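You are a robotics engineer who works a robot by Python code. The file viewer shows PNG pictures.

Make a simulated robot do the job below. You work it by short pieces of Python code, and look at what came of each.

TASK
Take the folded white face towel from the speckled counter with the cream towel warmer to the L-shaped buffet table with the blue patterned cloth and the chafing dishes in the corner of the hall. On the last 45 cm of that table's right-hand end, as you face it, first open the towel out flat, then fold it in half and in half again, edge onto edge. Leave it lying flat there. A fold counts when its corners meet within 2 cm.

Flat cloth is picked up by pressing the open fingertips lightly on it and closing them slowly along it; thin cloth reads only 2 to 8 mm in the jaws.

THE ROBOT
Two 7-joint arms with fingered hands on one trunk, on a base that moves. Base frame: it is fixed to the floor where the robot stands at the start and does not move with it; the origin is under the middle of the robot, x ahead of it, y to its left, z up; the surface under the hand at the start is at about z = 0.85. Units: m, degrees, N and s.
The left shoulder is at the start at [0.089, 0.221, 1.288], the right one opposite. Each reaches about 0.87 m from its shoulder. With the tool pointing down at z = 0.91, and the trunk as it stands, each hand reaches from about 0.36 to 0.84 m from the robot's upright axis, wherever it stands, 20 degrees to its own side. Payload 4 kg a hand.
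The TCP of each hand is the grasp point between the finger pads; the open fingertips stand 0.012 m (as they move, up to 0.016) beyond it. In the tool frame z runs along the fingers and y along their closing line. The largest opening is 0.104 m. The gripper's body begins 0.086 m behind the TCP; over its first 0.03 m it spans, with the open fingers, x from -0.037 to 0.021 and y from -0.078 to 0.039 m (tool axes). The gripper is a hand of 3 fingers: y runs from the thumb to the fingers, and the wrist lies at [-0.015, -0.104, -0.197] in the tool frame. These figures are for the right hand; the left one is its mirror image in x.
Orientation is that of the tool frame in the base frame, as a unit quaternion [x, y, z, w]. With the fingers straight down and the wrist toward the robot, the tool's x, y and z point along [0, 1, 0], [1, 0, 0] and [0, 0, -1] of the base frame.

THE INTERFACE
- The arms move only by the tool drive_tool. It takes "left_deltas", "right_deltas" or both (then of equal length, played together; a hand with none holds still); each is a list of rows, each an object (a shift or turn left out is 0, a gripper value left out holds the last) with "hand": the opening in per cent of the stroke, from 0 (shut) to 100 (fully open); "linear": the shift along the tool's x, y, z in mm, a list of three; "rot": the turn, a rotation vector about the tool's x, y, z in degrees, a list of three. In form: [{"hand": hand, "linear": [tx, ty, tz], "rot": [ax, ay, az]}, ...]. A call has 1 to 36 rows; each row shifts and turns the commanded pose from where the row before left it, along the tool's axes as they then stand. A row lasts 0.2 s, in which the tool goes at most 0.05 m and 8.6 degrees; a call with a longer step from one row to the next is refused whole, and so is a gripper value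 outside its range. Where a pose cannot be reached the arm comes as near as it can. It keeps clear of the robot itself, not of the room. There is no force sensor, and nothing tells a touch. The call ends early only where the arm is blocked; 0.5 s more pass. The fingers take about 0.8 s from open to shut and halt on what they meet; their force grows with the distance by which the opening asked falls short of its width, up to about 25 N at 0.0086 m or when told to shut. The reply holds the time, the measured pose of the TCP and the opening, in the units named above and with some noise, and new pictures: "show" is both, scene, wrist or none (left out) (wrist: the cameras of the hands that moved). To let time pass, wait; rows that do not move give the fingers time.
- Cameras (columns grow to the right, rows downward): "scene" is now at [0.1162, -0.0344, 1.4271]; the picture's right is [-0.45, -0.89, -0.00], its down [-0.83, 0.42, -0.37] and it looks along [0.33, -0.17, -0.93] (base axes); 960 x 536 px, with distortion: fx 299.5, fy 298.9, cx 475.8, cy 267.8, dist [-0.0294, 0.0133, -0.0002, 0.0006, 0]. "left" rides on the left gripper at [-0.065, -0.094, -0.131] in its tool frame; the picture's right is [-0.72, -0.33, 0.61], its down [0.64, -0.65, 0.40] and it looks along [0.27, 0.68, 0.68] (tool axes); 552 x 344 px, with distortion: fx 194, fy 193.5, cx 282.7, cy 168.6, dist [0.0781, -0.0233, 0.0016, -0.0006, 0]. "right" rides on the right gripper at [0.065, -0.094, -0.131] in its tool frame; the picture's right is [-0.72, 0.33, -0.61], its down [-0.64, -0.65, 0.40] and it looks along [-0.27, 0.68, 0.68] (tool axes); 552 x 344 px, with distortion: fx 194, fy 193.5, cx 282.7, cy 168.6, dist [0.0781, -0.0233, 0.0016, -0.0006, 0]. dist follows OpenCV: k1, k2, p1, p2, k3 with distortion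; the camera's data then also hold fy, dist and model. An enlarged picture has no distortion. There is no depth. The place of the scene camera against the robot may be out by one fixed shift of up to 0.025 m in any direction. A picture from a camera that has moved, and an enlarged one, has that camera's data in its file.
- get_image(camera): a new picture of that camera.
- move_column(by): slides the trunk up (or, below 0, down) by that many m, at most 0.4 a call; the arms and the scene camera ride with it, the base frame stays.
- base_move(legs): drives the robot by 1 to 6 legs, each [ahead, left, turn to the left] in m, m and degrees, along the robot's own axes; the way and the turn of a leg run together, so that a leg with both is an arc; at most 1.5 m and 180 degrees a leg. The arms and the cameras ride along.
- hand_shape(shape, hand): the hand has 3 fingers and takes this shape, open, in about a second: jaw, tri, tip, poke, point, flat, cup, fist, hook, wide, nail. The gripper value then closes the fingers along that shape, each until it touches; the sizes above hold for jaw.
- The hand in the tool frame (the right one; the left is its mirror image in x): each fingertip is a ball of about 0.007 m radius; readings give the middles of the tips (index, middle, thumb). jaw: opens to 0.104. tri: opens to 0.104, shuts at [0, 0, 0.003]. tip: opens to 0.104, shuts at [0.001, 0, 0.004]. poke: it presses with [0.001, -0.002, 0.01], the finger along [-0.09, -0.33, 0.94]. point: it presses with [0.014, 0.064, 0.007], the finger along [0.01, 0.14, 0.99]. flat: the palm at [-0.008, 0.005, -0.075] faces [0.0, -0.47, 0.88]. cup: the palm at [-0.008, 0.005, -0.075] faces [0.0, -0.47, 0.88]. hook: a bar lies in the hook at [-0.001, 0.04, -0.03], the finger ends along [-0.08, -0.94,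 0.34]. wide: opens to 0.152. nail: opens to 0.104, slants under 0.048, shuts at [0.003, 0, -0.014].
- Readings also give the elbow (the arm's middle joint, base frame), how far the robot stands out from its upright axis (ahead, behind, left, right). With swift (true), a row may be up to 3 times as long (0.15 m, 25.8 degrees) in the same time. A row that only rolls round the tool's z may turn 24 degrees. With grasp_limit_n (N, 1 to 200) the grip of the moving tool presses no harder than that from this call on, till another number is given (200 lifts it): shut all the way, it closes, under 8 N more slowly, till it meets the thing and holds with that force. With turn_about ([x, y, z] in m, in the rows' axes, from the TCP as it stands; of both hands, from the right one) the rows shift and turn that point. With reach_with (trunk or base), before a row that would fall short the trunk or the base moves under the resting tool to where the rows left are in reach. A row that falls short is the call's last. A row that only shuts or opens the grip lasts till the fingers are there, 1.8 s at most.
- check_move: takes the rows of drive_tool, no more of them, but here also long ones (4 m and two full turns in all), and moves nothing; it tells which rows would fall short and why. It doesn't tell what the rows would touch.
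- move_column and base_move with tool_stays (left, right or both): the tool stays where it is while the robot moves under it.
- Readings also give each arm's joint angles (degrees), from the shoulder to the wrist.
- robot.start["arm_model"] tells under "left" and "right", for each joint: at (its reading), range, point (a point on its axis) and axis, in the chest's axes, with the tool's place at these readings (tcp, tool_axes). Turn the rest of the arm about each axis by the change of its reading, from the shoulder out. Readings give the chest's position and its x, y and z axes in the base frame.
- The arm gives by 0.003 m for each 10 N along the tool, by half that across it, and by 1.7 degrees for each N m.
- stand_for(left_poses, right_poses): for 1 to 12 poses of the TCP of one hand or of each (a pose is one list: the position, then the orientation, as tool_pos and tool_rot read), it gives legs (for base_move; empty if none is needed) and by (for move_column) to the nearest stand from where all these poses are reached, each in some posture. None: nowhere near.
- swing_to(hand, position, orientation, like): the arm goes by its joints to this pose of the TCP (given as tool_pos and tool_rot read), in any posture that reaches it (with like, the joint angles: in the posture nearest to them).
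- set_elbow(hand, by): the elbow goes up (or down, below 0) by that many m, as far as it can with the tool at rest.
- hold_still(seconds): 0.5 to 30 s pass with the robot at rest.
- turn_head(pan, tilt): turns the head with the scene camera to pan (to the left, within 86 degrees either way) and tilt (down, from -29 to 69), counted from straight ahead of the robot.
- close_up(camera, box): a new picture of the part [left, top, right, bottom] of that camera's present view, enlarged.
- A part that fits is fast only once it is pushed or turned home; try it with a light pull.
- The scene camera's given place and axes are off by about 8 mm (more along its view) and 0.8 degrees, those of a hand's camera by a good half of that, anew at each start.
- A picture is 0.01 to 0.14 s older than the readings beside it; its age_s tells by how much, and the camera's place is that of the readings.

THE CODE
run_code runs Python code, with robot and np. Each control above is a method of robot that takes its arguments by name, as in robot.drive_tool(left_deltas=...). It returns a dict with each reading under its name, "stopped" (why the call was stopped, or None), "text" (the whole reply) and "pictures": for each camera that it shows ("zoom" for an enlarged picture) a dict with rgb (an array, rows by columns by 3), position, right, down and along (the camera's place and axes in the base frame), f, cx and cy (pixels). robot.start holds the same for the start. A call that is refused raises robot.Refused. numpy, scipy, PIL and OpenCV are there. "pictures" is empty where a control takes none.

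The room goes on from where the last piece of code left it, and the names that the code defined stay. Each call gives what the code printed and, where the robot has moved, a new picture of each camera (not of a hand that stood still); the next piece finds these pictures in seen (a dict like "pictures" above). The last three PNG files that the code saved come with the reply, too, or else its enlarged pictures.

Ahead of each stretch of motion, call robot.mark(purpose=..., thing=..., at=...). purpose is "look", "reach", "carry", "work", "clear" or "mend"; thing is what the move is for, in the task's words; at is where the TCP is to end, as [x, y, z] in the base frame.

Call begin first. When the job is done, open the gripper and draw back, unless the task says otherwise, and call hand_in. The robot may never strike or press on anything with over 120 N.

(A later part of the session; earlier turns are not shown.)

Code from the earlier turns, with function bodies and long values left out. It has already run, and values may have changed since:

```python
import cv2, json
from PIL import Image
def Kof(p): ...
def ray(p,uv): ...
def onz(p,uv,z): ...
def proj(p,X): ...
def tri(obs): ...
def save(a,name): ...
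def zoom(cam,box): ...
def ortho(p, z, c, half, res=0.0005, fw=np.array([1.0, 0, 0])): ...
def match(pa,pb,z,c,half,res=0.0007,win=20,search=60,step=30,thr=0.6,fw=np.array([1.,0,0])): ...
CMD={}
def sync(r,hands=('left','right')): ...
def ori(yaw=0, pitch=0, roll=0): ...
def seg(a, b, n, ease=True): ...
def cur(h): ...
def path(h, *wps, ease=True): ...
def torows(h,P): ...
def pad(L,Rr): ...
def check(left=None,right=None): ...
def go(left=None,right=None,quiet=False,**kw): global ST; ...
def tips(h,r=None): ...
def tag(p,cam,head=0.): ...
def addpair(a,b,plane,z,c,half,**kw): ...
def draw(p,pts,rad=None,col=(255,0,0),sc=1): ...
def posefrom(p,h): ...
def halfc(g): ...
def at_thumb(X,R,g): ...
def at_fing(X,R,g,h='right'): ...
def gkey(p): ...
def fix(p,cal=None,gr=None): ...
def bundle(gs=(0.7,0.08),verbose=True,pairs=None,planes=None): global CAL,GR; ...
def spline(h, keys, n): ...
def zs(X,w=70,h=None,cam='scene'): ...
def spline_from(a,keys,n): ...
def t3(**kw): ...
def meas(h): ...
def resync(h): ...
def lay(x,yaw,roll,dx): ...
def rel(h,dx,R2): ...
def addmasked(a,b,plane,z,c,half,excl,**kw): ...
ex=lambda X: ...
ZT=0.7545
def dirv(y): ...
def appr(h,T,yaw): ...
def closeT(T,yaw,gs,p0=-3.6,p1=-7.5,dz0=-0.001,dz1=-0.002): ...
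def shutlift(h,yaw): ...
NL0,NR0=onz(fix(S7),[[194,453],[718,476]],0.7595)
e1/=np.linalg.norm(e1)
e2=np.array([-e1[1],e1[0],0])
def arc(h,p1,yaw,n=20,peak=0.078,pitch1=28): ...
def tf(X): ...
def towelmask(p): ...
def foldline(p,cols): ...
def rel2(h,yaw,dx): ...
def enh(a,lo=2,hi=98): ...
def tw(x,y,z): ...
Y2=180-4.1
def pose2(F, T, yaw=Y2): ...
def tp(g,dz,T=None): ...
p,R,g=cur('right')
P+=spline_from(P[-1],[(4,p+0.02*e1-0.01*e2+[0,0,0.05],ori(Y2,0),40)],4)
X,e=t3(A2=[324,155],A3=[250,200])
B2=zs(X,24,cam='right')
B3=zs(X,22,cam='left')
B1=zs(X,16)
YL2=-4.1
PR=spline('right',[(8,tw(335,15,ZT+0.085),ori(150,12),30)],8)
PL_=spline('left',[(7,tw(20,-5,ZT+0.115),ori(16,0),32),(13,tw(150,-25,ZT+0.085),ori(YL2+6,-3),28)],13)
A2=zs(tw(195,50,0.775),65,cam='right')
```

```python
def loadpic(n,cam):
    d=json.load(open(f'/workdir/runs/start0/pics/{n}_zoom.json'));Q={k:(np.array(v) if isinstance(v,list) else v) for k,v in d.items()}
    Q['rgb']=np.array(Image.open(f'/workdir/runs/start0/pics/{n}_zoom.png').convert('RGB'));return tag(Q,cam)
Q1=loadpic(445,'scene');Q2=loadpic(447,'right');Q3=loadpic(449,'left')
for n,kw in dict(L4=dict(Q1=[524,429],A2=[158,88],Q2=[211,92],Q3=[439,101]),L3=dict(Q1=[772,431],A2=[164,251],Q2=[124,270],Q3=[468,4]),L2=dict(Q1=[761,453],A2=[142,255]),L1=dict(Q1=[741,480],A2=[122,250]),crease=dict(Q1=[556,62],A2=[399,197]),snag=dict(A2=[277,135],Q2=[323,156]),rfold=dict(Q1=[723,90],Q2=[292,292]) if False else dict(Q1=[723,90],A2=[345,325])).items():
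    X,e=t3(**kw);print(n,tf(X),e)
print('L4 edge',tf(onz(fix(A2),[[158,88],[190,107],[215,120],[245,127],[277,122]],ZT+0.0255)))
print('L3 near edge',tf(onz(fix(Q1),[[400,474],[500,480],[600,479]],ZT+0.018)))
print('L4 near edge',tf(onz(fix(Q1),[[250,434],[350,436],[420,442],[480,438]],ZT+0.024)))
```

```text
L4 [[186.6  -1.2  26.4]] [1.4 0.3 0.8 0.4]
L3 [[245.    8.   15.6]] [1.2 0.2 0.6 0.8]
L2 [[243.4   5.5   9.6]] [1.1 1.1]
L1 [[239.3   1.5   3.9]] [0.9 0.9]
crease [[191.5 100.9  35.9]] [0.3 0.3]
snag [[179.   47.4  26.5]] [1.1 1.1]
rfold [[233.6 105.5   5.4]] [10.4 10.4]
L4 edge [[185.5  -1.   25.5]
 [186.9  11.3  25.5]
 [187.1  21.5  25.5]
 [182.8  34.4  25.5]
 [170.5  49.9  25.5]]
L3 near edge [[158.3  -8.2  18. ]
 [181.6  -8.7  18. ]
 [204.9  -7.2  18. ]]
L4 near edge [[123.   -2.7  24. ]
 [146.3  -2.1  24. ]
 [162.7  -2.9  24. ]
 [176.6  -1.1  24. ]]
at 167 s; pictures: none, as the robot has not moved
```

```python
resync('left')
def lp(T,g,dz,yaw=None):
    c=2*halfc(g);R=ori(YL2 if yaw is None else yaw,np.degrees(np.arcsin((dz+0.001)/c)));return (at_thumb(T,R,g),R,g)
T5=tw(158,15,ZT+0.0252)
a0=lp(T5,26,0.0002)
P=spline('left',[(4,a0[0]+[0,0,0.022],a0[1],26),(7,a0[0],a0[1],26)],7)
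r=go(left=P,grasp_limit_n=4)
print(tf(tips('left')),meas('left')[0]-CMD['left'][0])
A1=zs(tw(185,15,0.78),28);A2=zs(tw(190,25,0.778),40,cam='right'); A3=zs(tw(180,15,0.78),70,cam='left')
```

```text
left offset [-0.2  1.1  2.6]
left pos [-0.5829, 6.2567, 0.7834] err mm [ 0.8 -0.4  0.1] deg [0.2 0.2 0.1] w 0.0267 tips [[-0.0058, 0.0214, 0.0045], [0.0111, 0.021, 0.0043], [-0.0005, -0.0216, 0.003]]
[[201.3   8.9  24.9]
 [200.8  25.8  25.2]
 [158.2  14.1  25.4]] [0.0001 0.0001 0.0013]
at 169 s; pictures: scene, left, 471_zoom.png, 473_zoom.png, 475_zoom.png
```

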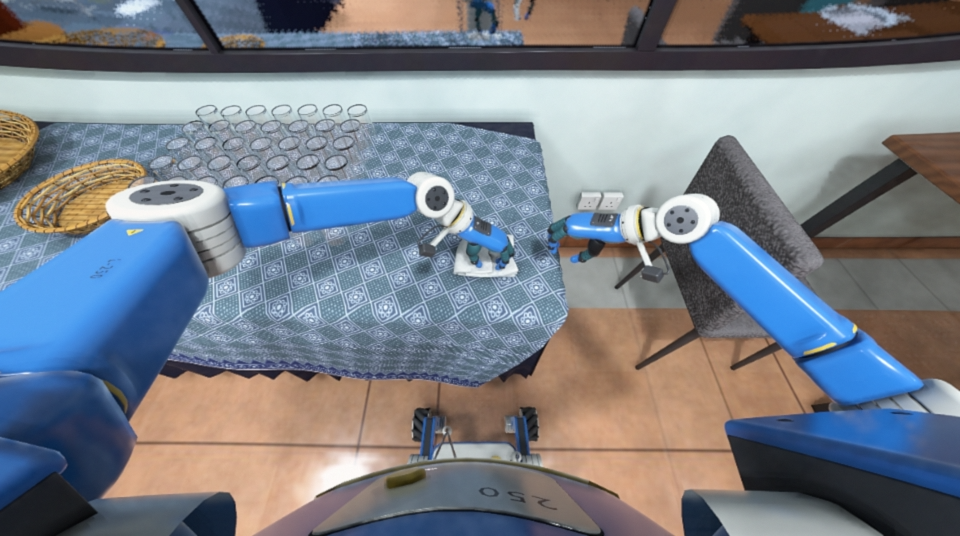

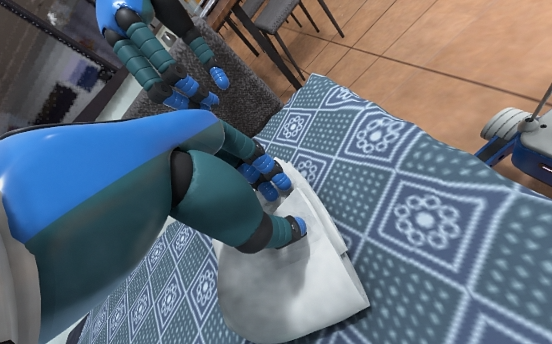

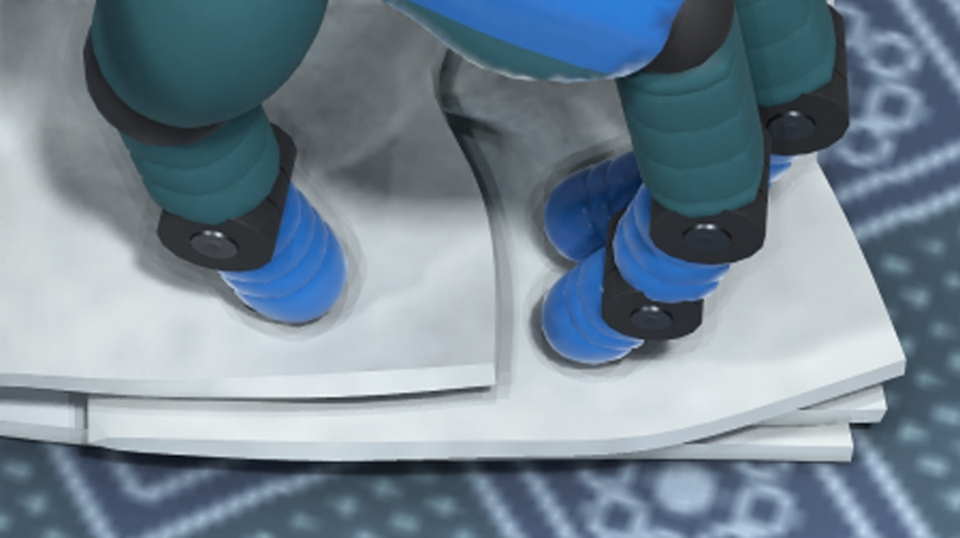

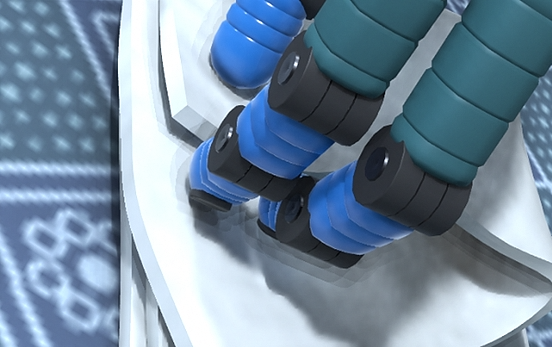

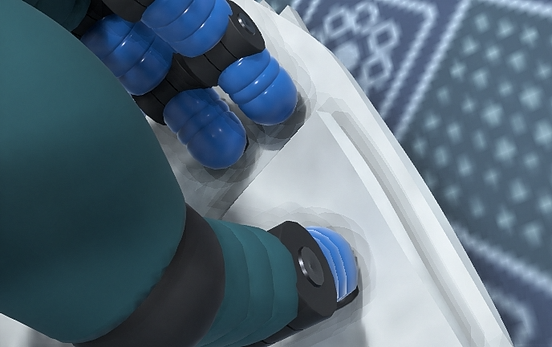

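```python
X,e=t3(A1=[493,366],A2=[187,108],A3=[318,110]);print('L4',tf(X),e)
print('index',tf(t3(A1=[588,318],A3=[268,97])[0]),'middle',tf(t3(A1=[588,218],A3=[218,141])[0]))
print('L3 corner',tf(t3(A1=[905,360],A3=[250,2])[0]))
save(np.hstack([draw(A2,tips('left'),0.007),draw(A3,tips('left'),0.007)]),'a.png')
```

```text
L4 [[186.5   0.3  26.3]] [0.3 0.3 0.3]
index [[199.6   9.5  25.6]] middle [[199.3  26.1  25.9]]
L3 corner [[245.8  10.6  12. ]]
at 169 s; pictures: a.png
```

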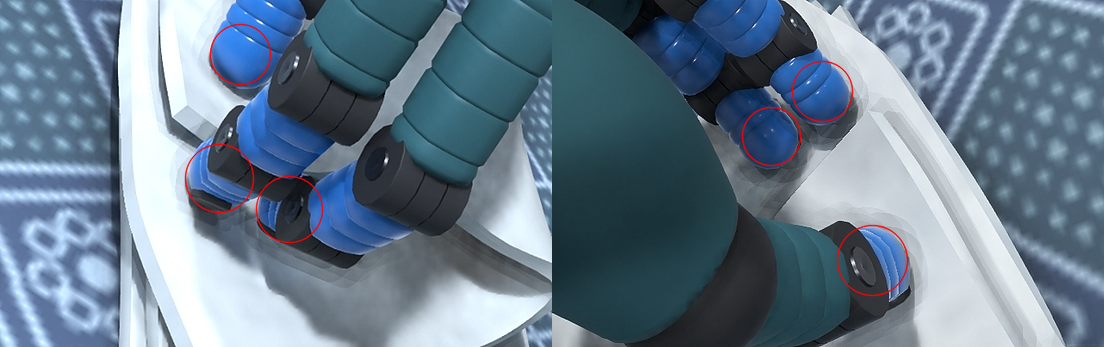

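```python
P=[lp(T5,22.5,-0.0015),lp(T5,19.3,0.003),lp(T5,16.1,0.007),lp(T5,12.8,0.0075)]
print([np.round(np.linalg.norm(w['rot']),1) for w in torows('left',P)])
r=go(left=P)
print(tf(tips('left')))
A1=zs(tw(185,15,0.78),28);A2=zs(tw(185,25,0.782),40,cam='right'); A3=zs(tw(175,15,0.785),70,cam='left')
```

```text
[np.float64(2.4), np.float64(7.3), np.float64(8.1), np.float64(2.9)]
left pos [-0.5928, 6.2582, 0.7868] err mm [-0.8  0.5 -0. ] deg [0.  0.  0.1] w 0.0218 tips [[-0.0054, 0.016, 0.003], [0.0107, 0.0185, 0.0029], [-0.0005, -0.0135, 0.0023]]
[[185.9  10.1  34.2]
 [188.3  26.2  35.1]
 [157.6  14.9  26. ]]
at 170 s; pictures: scene, left, 479_zoom.png, 481_zoom.png, 483_zoom.png
```

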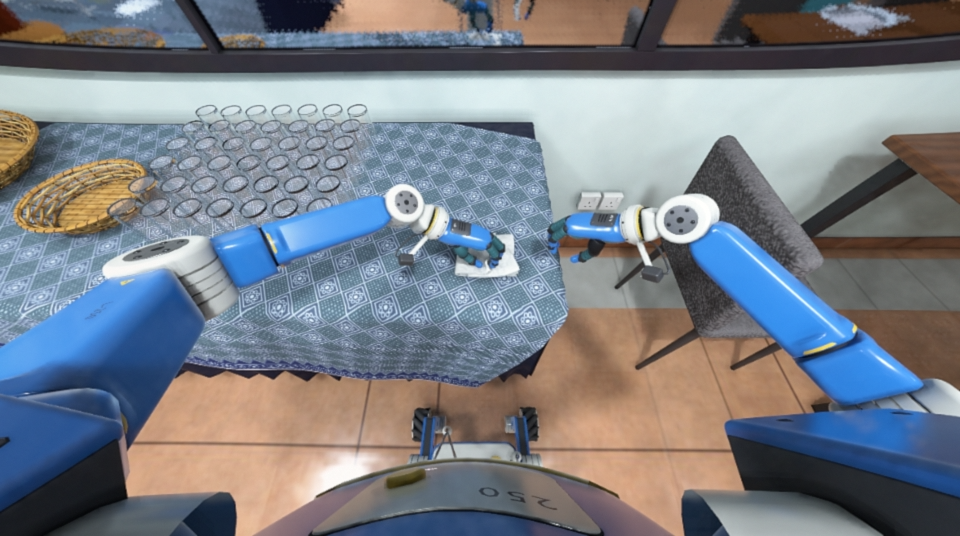

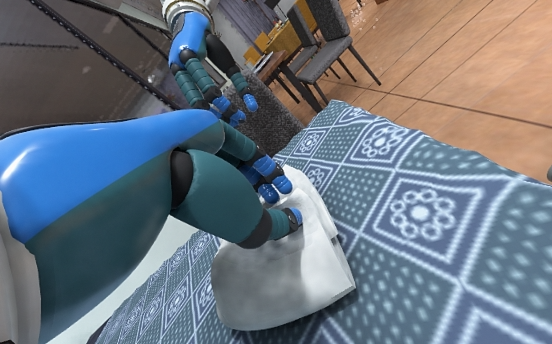

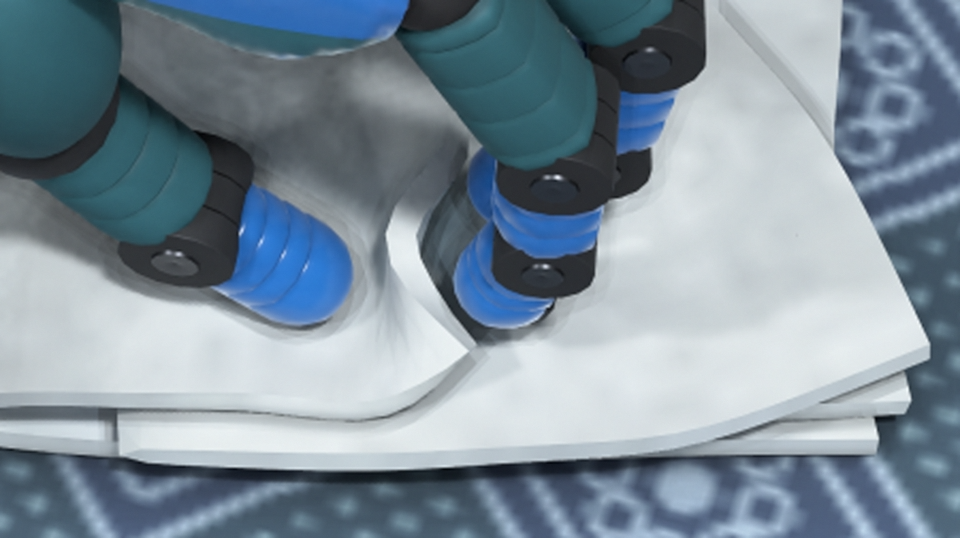

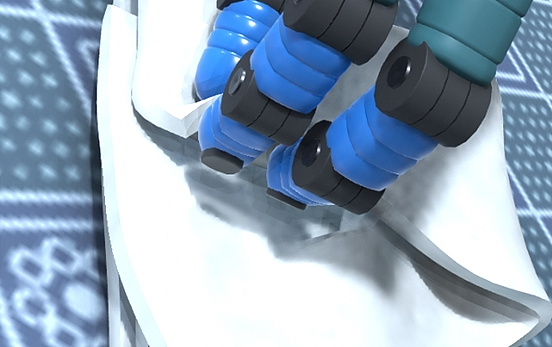

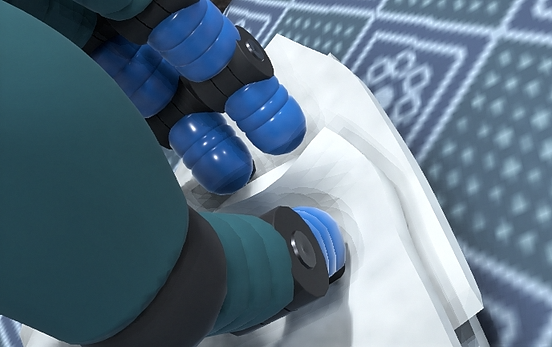

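```python
print('corner',tf(t3(A1=[470,350],A2=[185,120],A3=[322,127])[0]),t3(A1=[470,350],A2=[185,120],A3=[322,127])[1])
def curve3(pa,ca,pb,cb,n=60):
    # match two polylines by epipolar distance
    def dens(c):
        c=np.array(c,float);t=np.r_[0,np.cumsum(np.linalg.norm(np.diff(c,axis=0),axis=1))];u=np.linspace(0,t[-1],n)
        return np.c_[np.interp(u,t,c[:,0]),np.interp(u,t,c[:,1])]
    A,B=fix(pa),fix(pb);cb=dens(cb);out=[]
    for u in ca:
        c=[tri([(A,u),(B,v)]) for v in cb];X,e=min(c,key=lambda q:q[1][0]);out.append(np.r_[tf(X)[0],round(e[0]*1e3,1)])
    return np.array(out)
print(curve3(A1,[[455,335],[430,300],[410,265],[403,235],[412,205]],A3,[[322,130],[305,150],[285,166],[262,183],[240,196]]))
print(robot.get_image(camera='left')['pictures']['left']['age_s'])
```

```text
corner [[182.5   2.   28. ]] [0.4 0.3 0.2]
[[180.6   4.1  28.1   0.1]
 [176.9   8.5  30.    0. ]
 [173.8  12.8  32.4   0. ]
 [172.6  17.   33.5   0. ]
 [173.7  22.   33.7   0.1]]
0.016
at 170 s; pictures: none, as the robot has not moved
```

```python
P=[lp(T5,9.7,0.006),lp(T5,6.6,0.0025),lp(T5,3.5,-0.0005),lp(T5,3.5,-0.003)]
P[-1]=(P[-1][0],P[-1][1],0);P.append(P[-1])
print([np.round(np.linalg.norm(w['rot']),1) for w in torows('left',P)])
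r=go(left=P)
print(tf(tips('left')))
A1=zs(tw(180,15,0.78),28);A2=zs(tw(180,25,0.782),40,cam='right'); A3=zs(tw(170,15,0.785),70,cam='left')
```

```text
[np.float64(1.3), np.float64(7.0), np.float64(7.7), np.float64(7.7), np.float64(0.0)]
left pos [-0.5948, 6.2573, 0.7808] err mm [ 0.2 -0.6 -0.9] deg [0.1 0.2 0.1] w 0.0165 tips [[-0.0064, 0.0139, 0.0028], [0.0111, 0.0138, 0.0033], [-0.0011, -0.0111, 0.0022]]
[[181.4   8.   22. ]
 [181.2  25.5  21.5]
 [156.6  13.3  25.3]]
at 172 s; pictures: scene, left, 488_zoom.png, 490_zoom.png, 492_zoom.png
```

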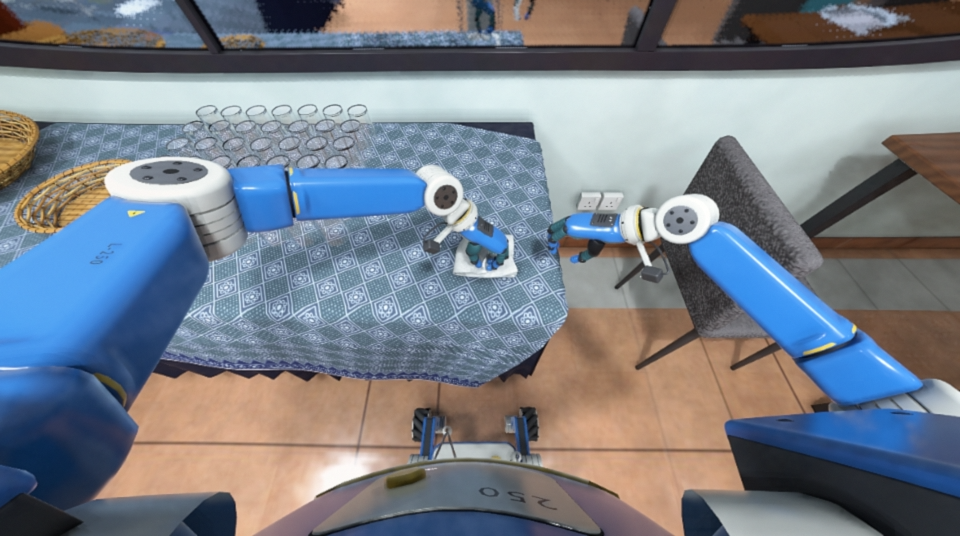

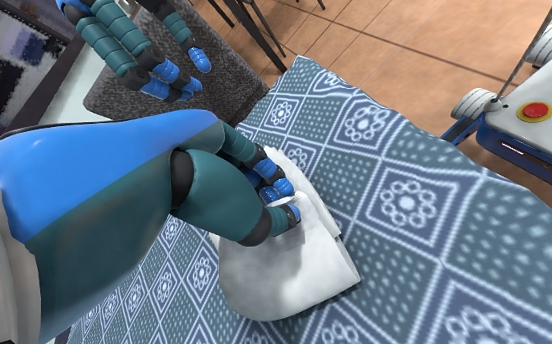

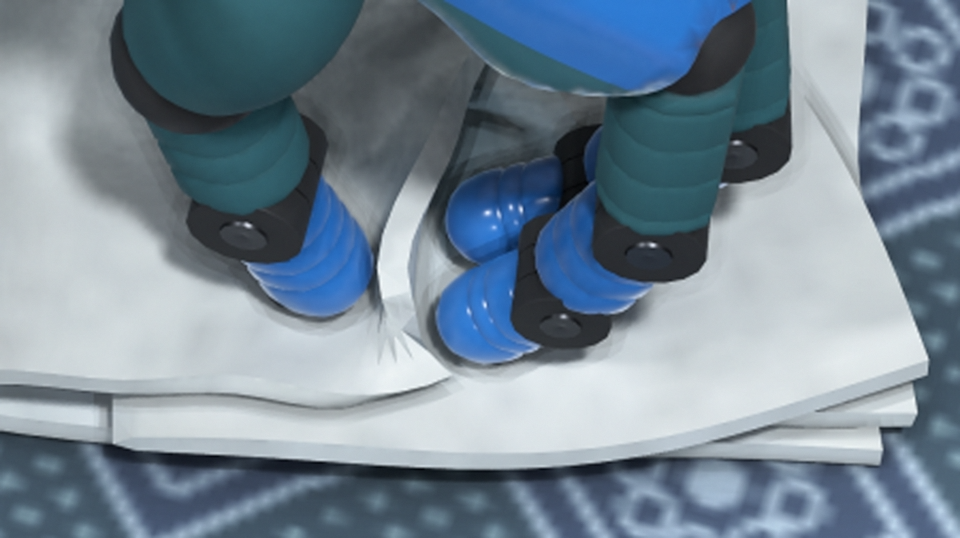

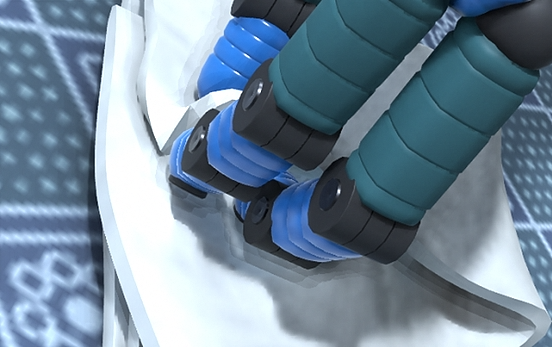

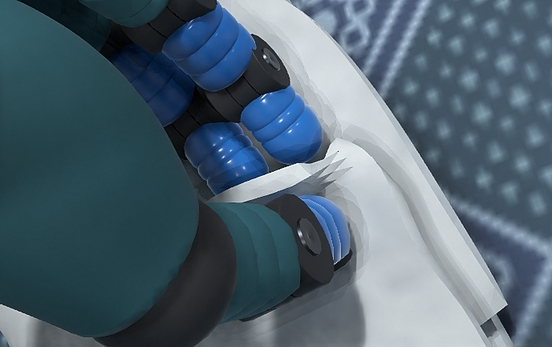

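```python
p,R,g=cur('left')
P=[(p+[0,0,z],R,0) for z in(0.001,0.002,0.003,0.004,0.005)]
P+=spline_from(P[-1],[(5,p+0.004*e1+[0,0,0.024],R,0)],5)
r=go(left=P)
print(tf(tips('left')))
A1=zs(tw(185,25,0.79),35);A2=zs(tw(185,35,0.79),48,cam='right'); A3=zs(tw(175,15,0.80),70,cam='left')
```

```text
left pos [-0.5916, 6.2584, 0.8054] err mm [-0.6  0.8 -0.3] deg [ 0.1 -0.   0.1] w 0.0091 tips [[-0.0063, 0.0096, 0.0031], [0.0106, 0.0111, 0.0029], [-0.0014, -0.0082, 0.0021]]
[[180.2   9.4  46.8]
 [181.6  26.3  46.8]
 [162.6  14.3  49.7]]
at 174 s; pictures: scene, left, 496_zoom.png, 498_zoom.png, 500_zoom.png
```

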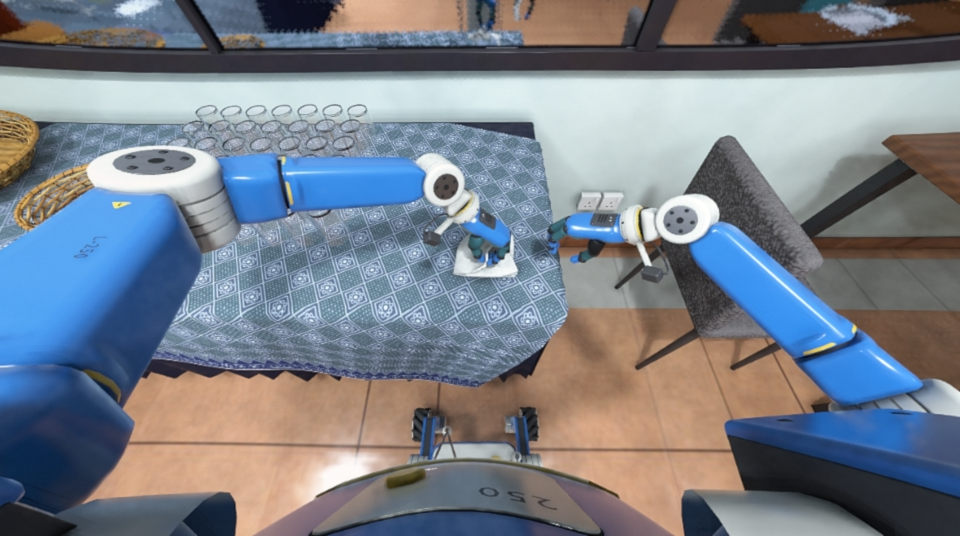

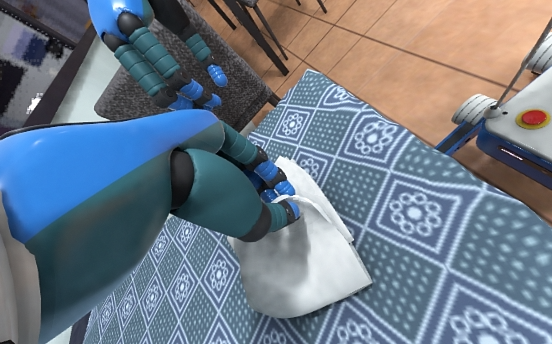

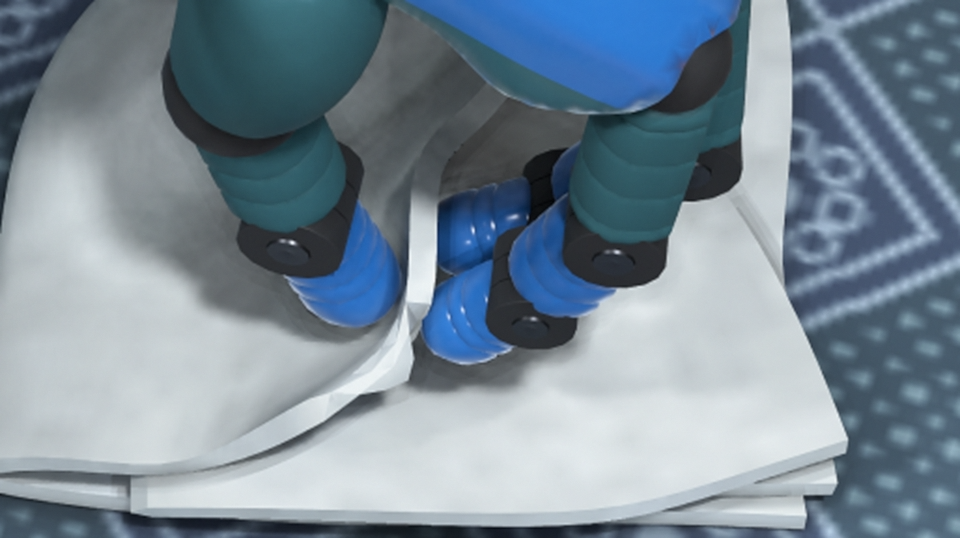

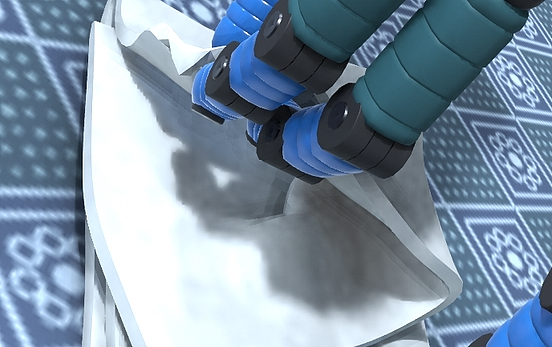

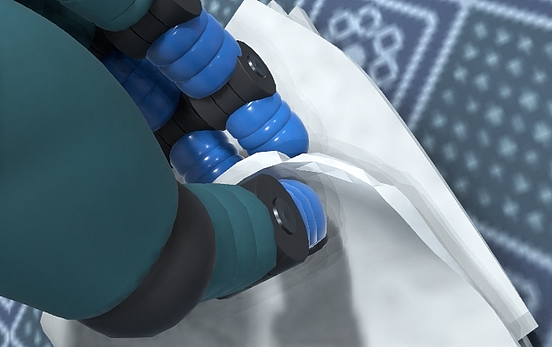

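```python
p,R,g=cur('left')
r=go(left=spline('left',[(4,p+0.003*e1+[0,0,0.018],R,0)],4))
print(tf(tips('left')))
A1=zs(tw(185,35,0.795),38);A2=zs(tw(185,40,0.795),48,cam='right'); A3=zs(tw(175,15,0.815),70,cam='left')
```

```text
left pos [-0.5882, 6.2588, 0.8229] err mm [-0.2  1.4 -0.8] deg [ 0.1 -0.   0.1] w 0.0093 tips [[-0.0063, 0.0096, 0.0031], [0.0107, 0.0105, 0.0035], [-0.0014, -0.0082, 0.0021]]
[[183.5  10.1  64.3]
 [184.3  27.1  63.8]
 [165.9  14.9  67.2]]
at 176 s; pictures: scene, left, 504_zoom.png, 506_zoom.png, 508_zoom.png
```

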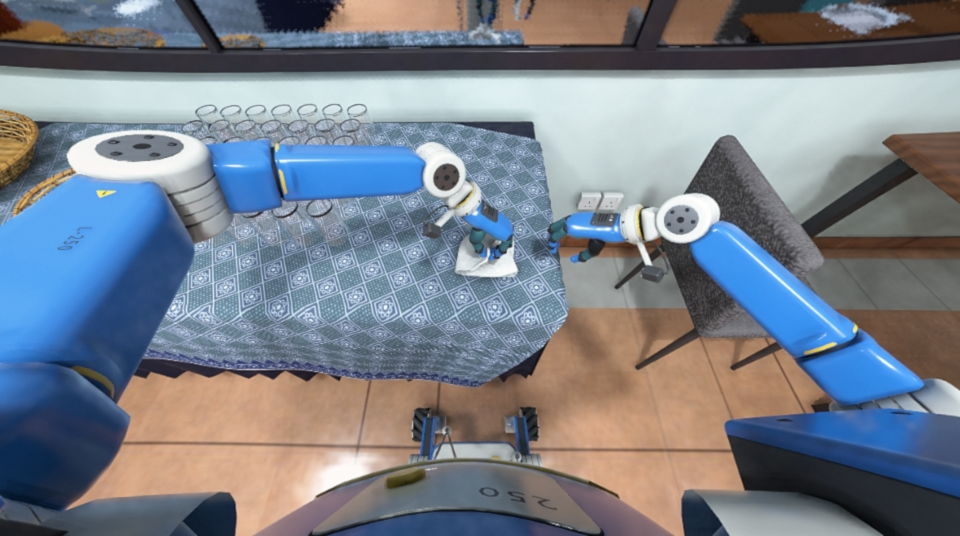

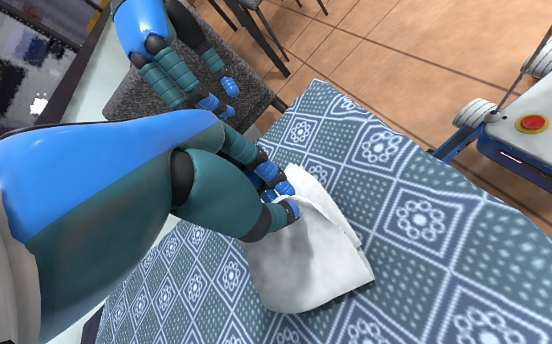

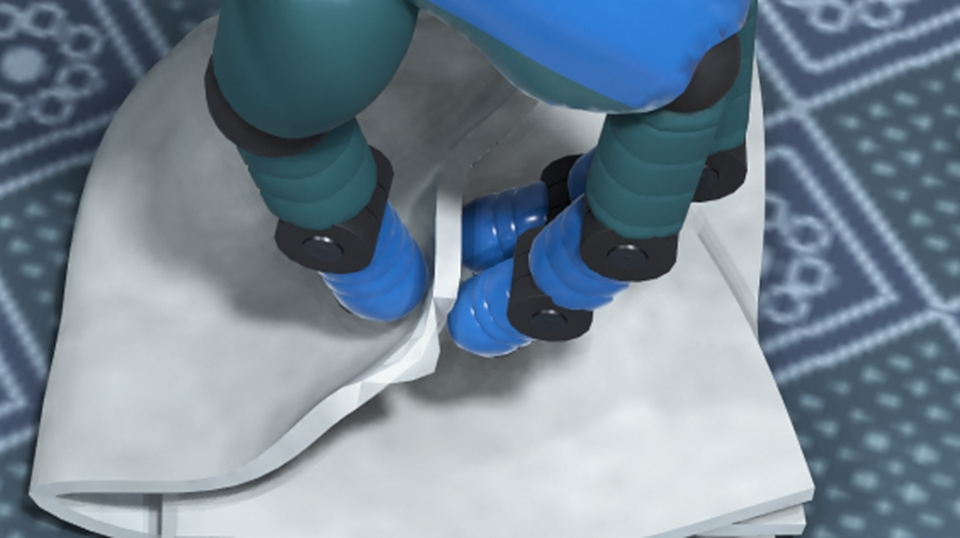

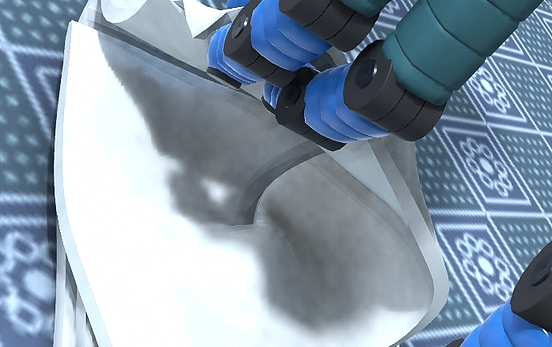

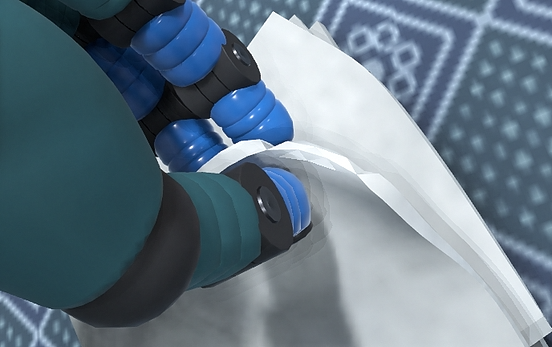

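```python
B2=zs(tw(180,55,0.795),30,cam='right')
im=B2['rgb'].copy()
for (x,y,z),c in[((179,48,27),(255,0,0)),((178,48,42),(0,255,0)),((176,48,57),(0,0,255)),((160,60,27),(255,0,255)),((195,41,24),(255,160,0))]:
    u=proj(fix(B2),tw(x,y,ZT+z*1e-3))[0];cv2.circle(im,(int(u[0]),int(u[1])),4,c,1)
save(np.hstack([im,enh(B2['rgb'])]),'a.png')
print('L3',tf(t3(A1=[812,487],A3=[273,11])[0]))
B1=zs(tw(185,55,0.80),20);save(enh(B1['rgb']),'b.png')
```

```text
L3 [[244.6   8.3  17.2]]
at 176 s; pictures: a.png, b.png
```

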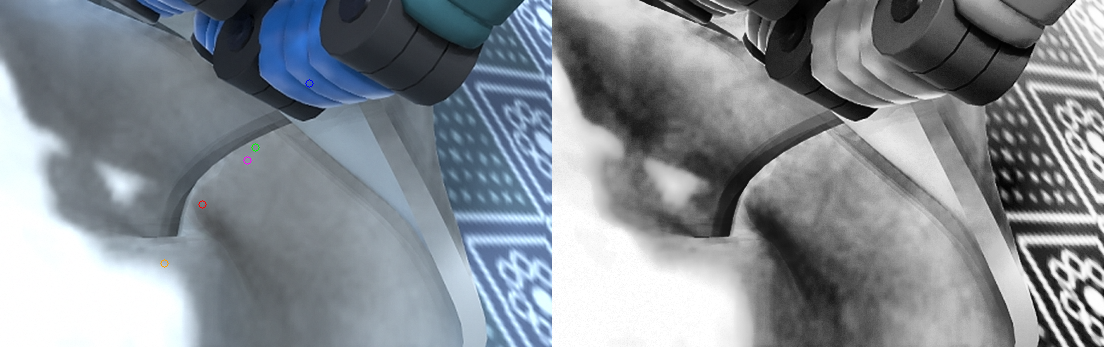

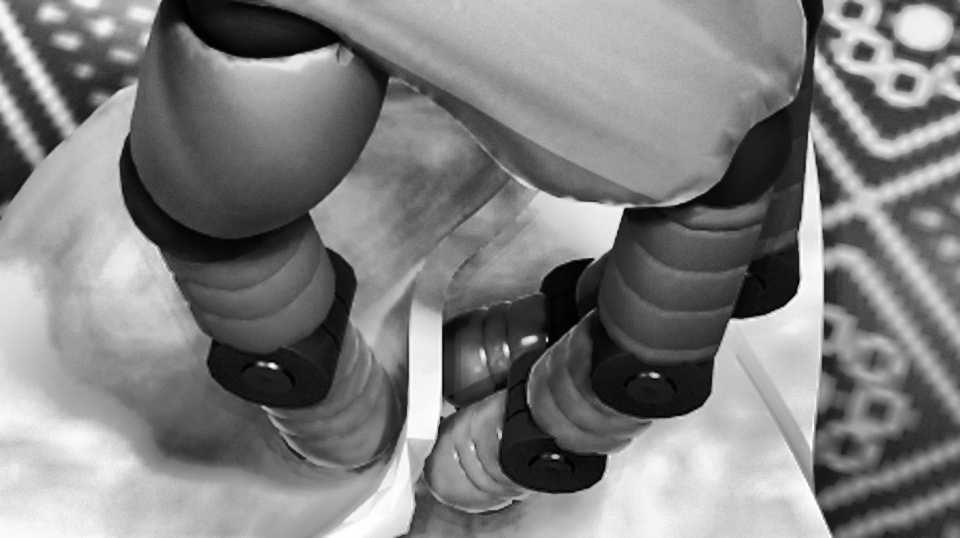

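```python
robot.mark(purpose='work',thing='white face towel: second fold, top corner onto the right edge',at=tw(228,16,ZT+0.035).tolist())
print(tf(CMD['left'][0]))
r=go(left=spline('left',[(4,tw(200,15,ZT+0.061),ori(YL2,-12),0),(8,tw(222,15,ZT+0.048),ori(YL2,-18),0)],8))
print(tf(tips('left')))
A1=zs(tw(185,45,0.78),50);A2=zs(tw(195,50,0.785),60,cam='right'); A3=zs(tw(195,30,0.78),130,cam='left')
```

```text
[[174.6  15.   69.2]]
left pos [-0.5391, 6.2549, 0.8022] err mm [ 1.6  0.9 -0.3] deg [ 0.2 -0.4  0. ] w 0.0093 tips [[-0.0063, 0.0096, 0.0031], [0.0107, 0.0105, 0.0035], [-0.0014, -0.0082, 0.0021]]
[[231.8   9.7  41.8]
 [232.5  26.7  41.2]
 [215.1  14.6  48.2]]
at 178 s; pictures: scene, left, 516_zoom.png, 518_zoom.png, 520_zoom.png
```

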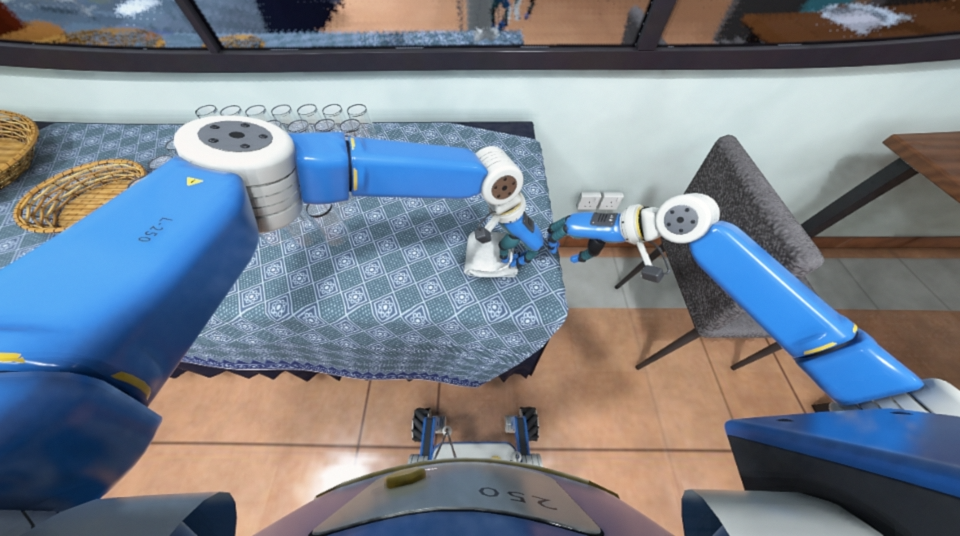

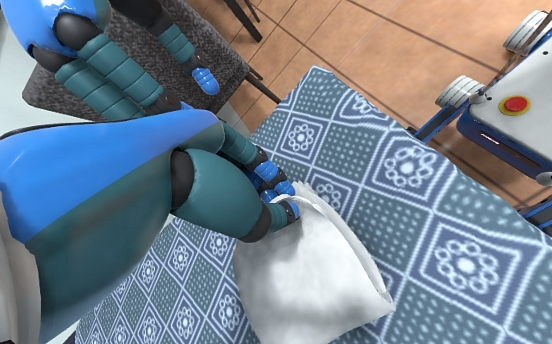

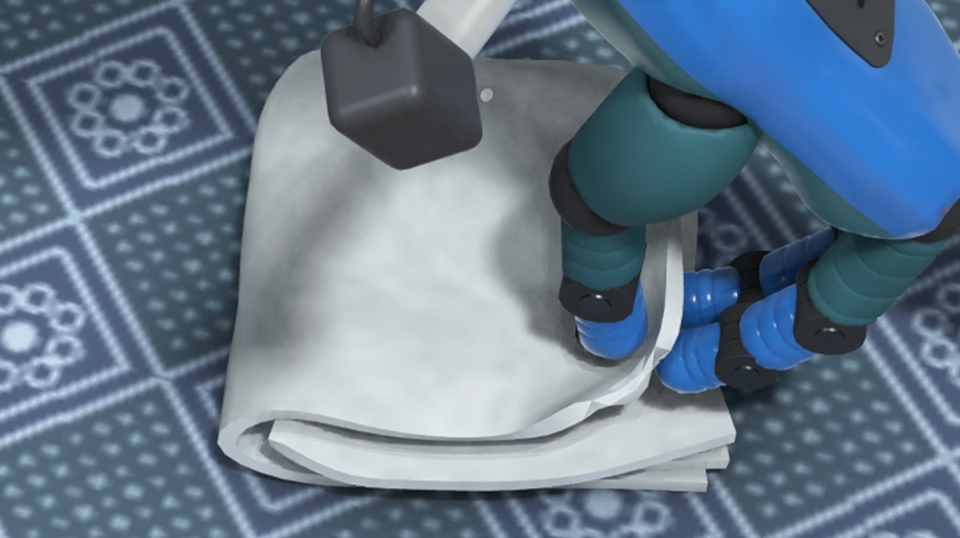

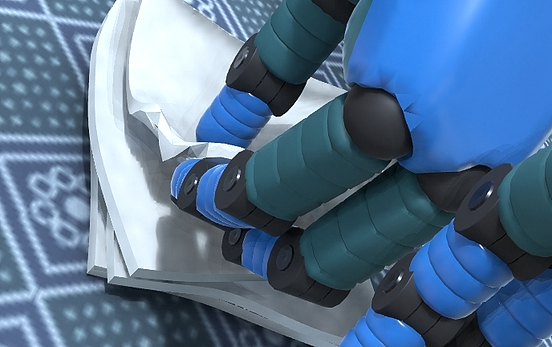

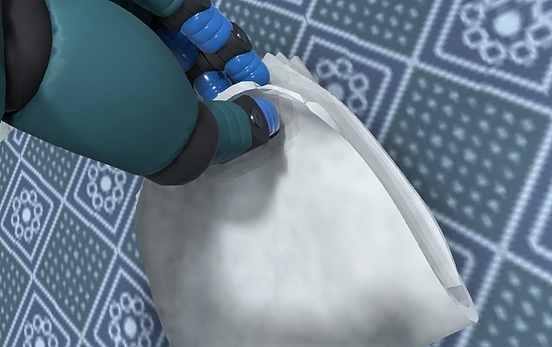

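```python
for n,kw in dict(Bspine=dict(A1=[219,441],A3=[477,319]),L3=dict(A1=[735,432],A2=[139,268]),L2=dict(A1=[728,458],A2=[109,278]),L1=dict(A1=[707,483],A2=[89,270]),kink1=dict(A1=[590,402],A2=[160,112],A3=[309,105]),kink2=dict(A1=[655,358],A2=[190,150],A3=[255,90])).items():
    X,e=t3(**kw);print(n,tf(X),e)
B1=zs(tw(210,5,0.795),18);B2=zs(tw(210,5,0.795),22,cam='right');B3=zs(tw(212,5,0.795),45,cam='left')
save(B1['rgb'],'a.png');save(np.hstack([B2['rgb'],B3['rgb']]),'b.png')
```

```text
Bspine [[124.5  -3.7  21.9]] [0.1 0.1]
L3 [[245.    7.5  17.3]] [0.1 0.1]
L2 [[244.2   4.2   8.8]] [1.1 1.1]
L1 [[239.7   0.2   3.9]] [0.9 0.9]
kink1 [[208.6  -2.1  42. ]] [1.1 0.7 1.7]
kink2 [[223.4   7.8  46.6]] [0.6 2.2 1.6]
at 178 s; pictures: a.png, b.png
```

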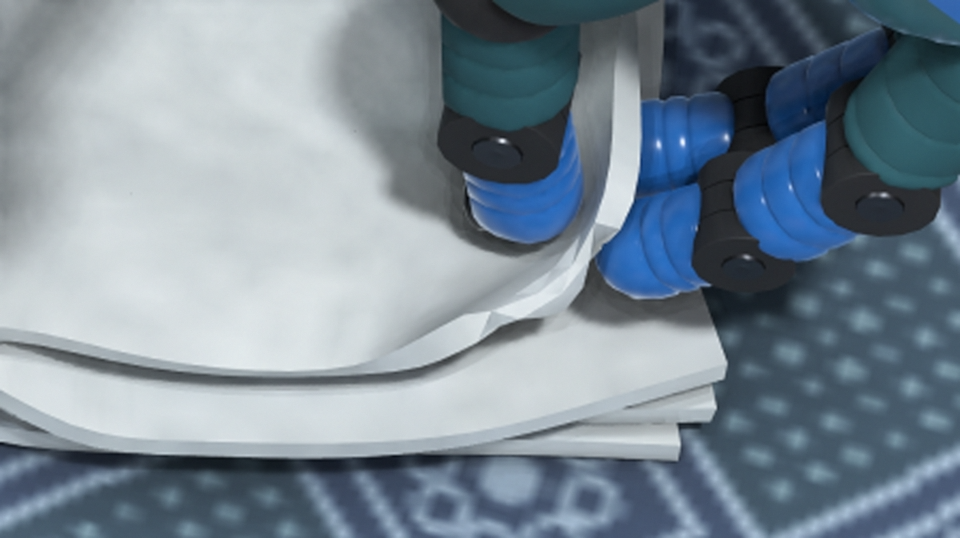

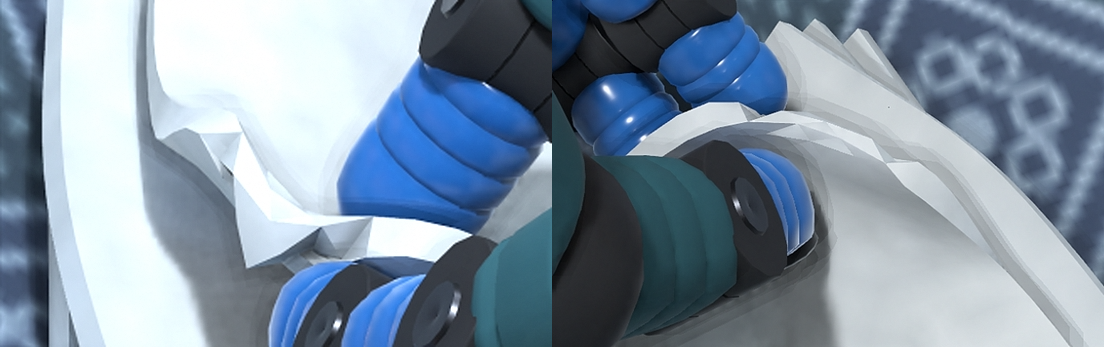

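```python
R=ori(YL2,-22)
P=spline('left',[(3,tw(227,15,ZT+0.038),R,0)],3)
r=go(left=P)
robot.mark(purpose='clear',thing='white face towel',at=tw(215,-10,ZT+0.11).tolist())
p,R,g=cur('left');f=p+R.apply([0.0025,0.010,0.003])
P=[(at_fing(f+b*e1+[0,0,u],R,gg,'left'),R,gg) for gg,b,u in[(14,0.004,0.001),(24,0.012,0.002),(30,0.024,0.004)]]
q=P[-1][0];print(tf(q))
P+=spline_from(P[-1],[(3,q+0.006*e1+[0,0,0.03],ori(YL2,-16),30),(9,tw(130,-15,ZT+0.115),ori(YL2+14,0),30),(13,tw(40,-10,ZT+0.11),ori(YL2+24,8),30)],13)
r=go(left=P)
A1=zs(tw(185,50,0.775),50);A2=zs(tw(205,50,0.775),55,cam='right'); A3=zs(tw(185,40,0.775),55,cam='left')
```

```text
left pos [-0.5359, 6.254, 0.7936] err mm [-0.2  0.3  1.1] deg [ 0.  -0.3 -0. ] w 0.0093 tips [[-0.0063, 0.0096, 0.0031], [0.0107, 0.0105, 0.0035], [-0.0014, -0.0082, 0.0021]]
[[239.7  15.   47.6]]
left pos [-0.7249, 6.2403, 0.8641] err mm [-0.8 -1.9 -0.4] deg [-0.   0.   0.1] w 0.0308 tips [[-0.0059, 0.0223, 0.0035], [0.0112, 0.0224, 0.004], [0.0002, -0.0239, 0.0029]]
at 183 s; pictures: scene, left, 531_zoom.png, 533_zoom.png, 535_zoom.png
```

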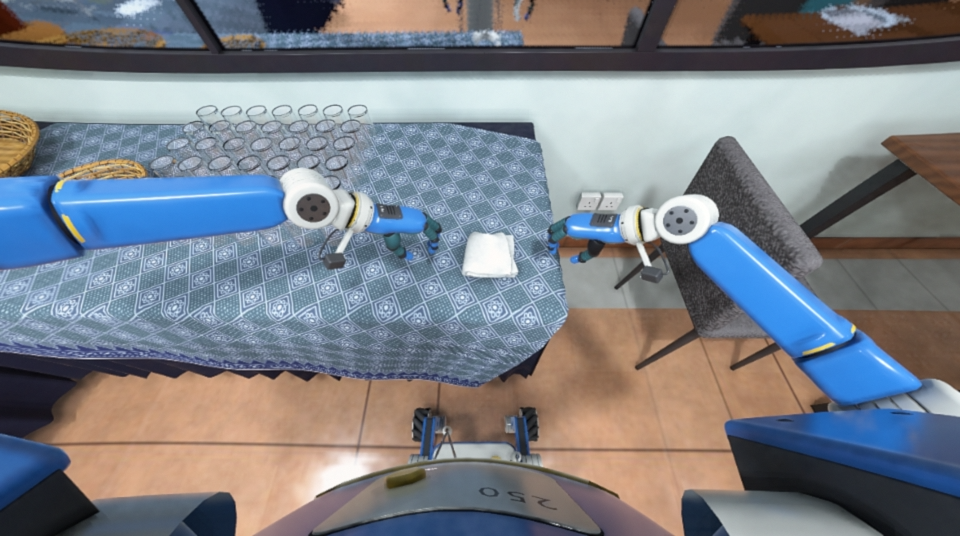

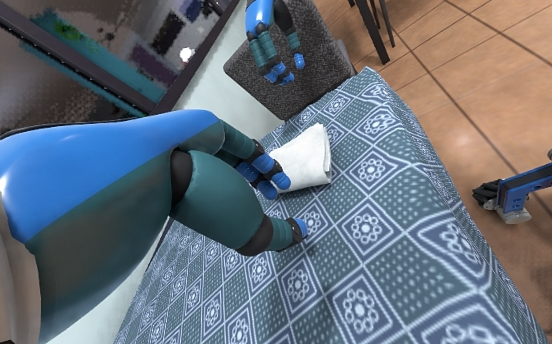

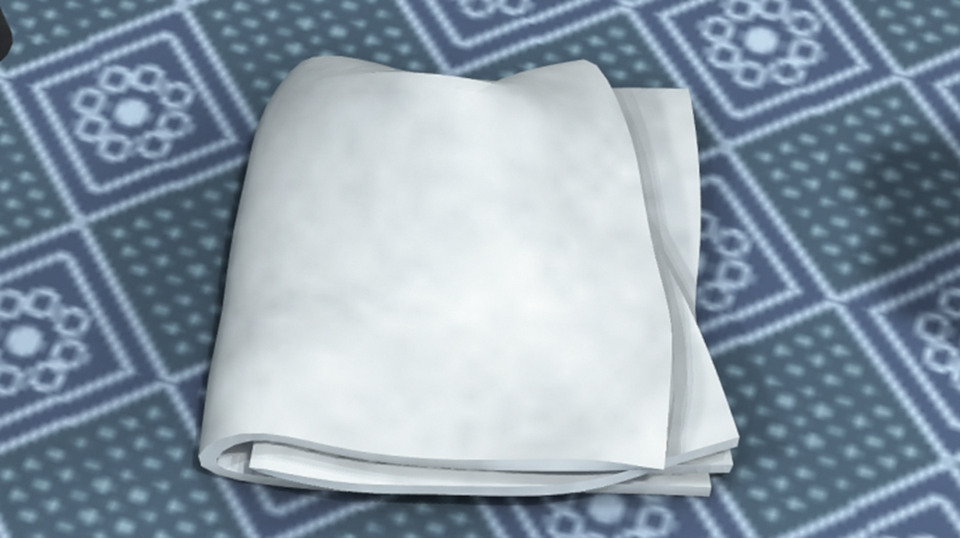

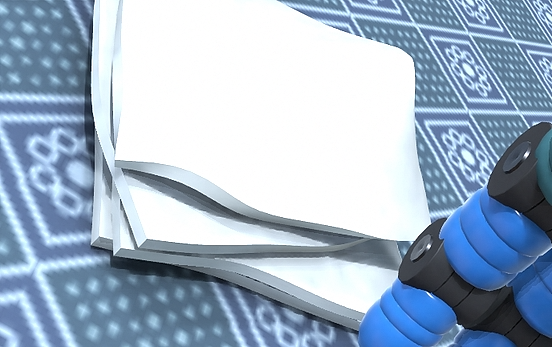

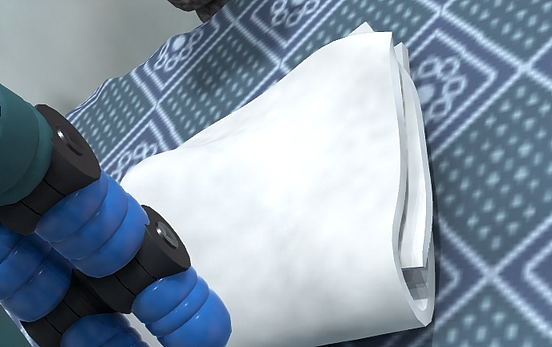

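```python
print(NL0,e1,e2,ZT)
print(cur('left'),cur('right'))
```

```text
[-0.7632  6.255   0.7595] [ 0.9974 -0.0719  0.    ] [0.0719 0.9974 0.    ] 0.7545
(array([-0.7241,  6.2422,  0.8645]), Rotation.from_matrix(array([[-0.3404,  0.9311,  0.1309],
                            [ 0.9403,  0.3371,  0.0474],
                            [-0.    ,  0.1392, -0.9903]])), 30.0) (array([-0.428 ,  6.2459,  0.8395]), Rotation.from_matrix(array([[-0.5   , -0.8471, -0.1801],
                            [-0.866 ,  0.4891,  0.104 ],
                            [ 0.    ,  0.2079, -0.9781]])), 30.0)
at 183 s; pictures: none, as the robot has not moved
```

```python
Xc=tw(232,5,ZT+0.018)
A1=zs(Xc,w=18);A2=zs(Xc,w=40,cam='right');A3=zs(Xc,w=40,cam='left')
for n,p in (('a1.png',A1),('a2.png',A2),('a3.png',A3)):
    print(p['rgb'].shape,p['f']);save(p['rgb'],n)
```

```text
(538, 960, 3) 4690.0
(347, 552, 3) 1343.6
(347, 552, 3) 1350.0
at 183 s; pictures: a1.png, a2.png, a3.png
```

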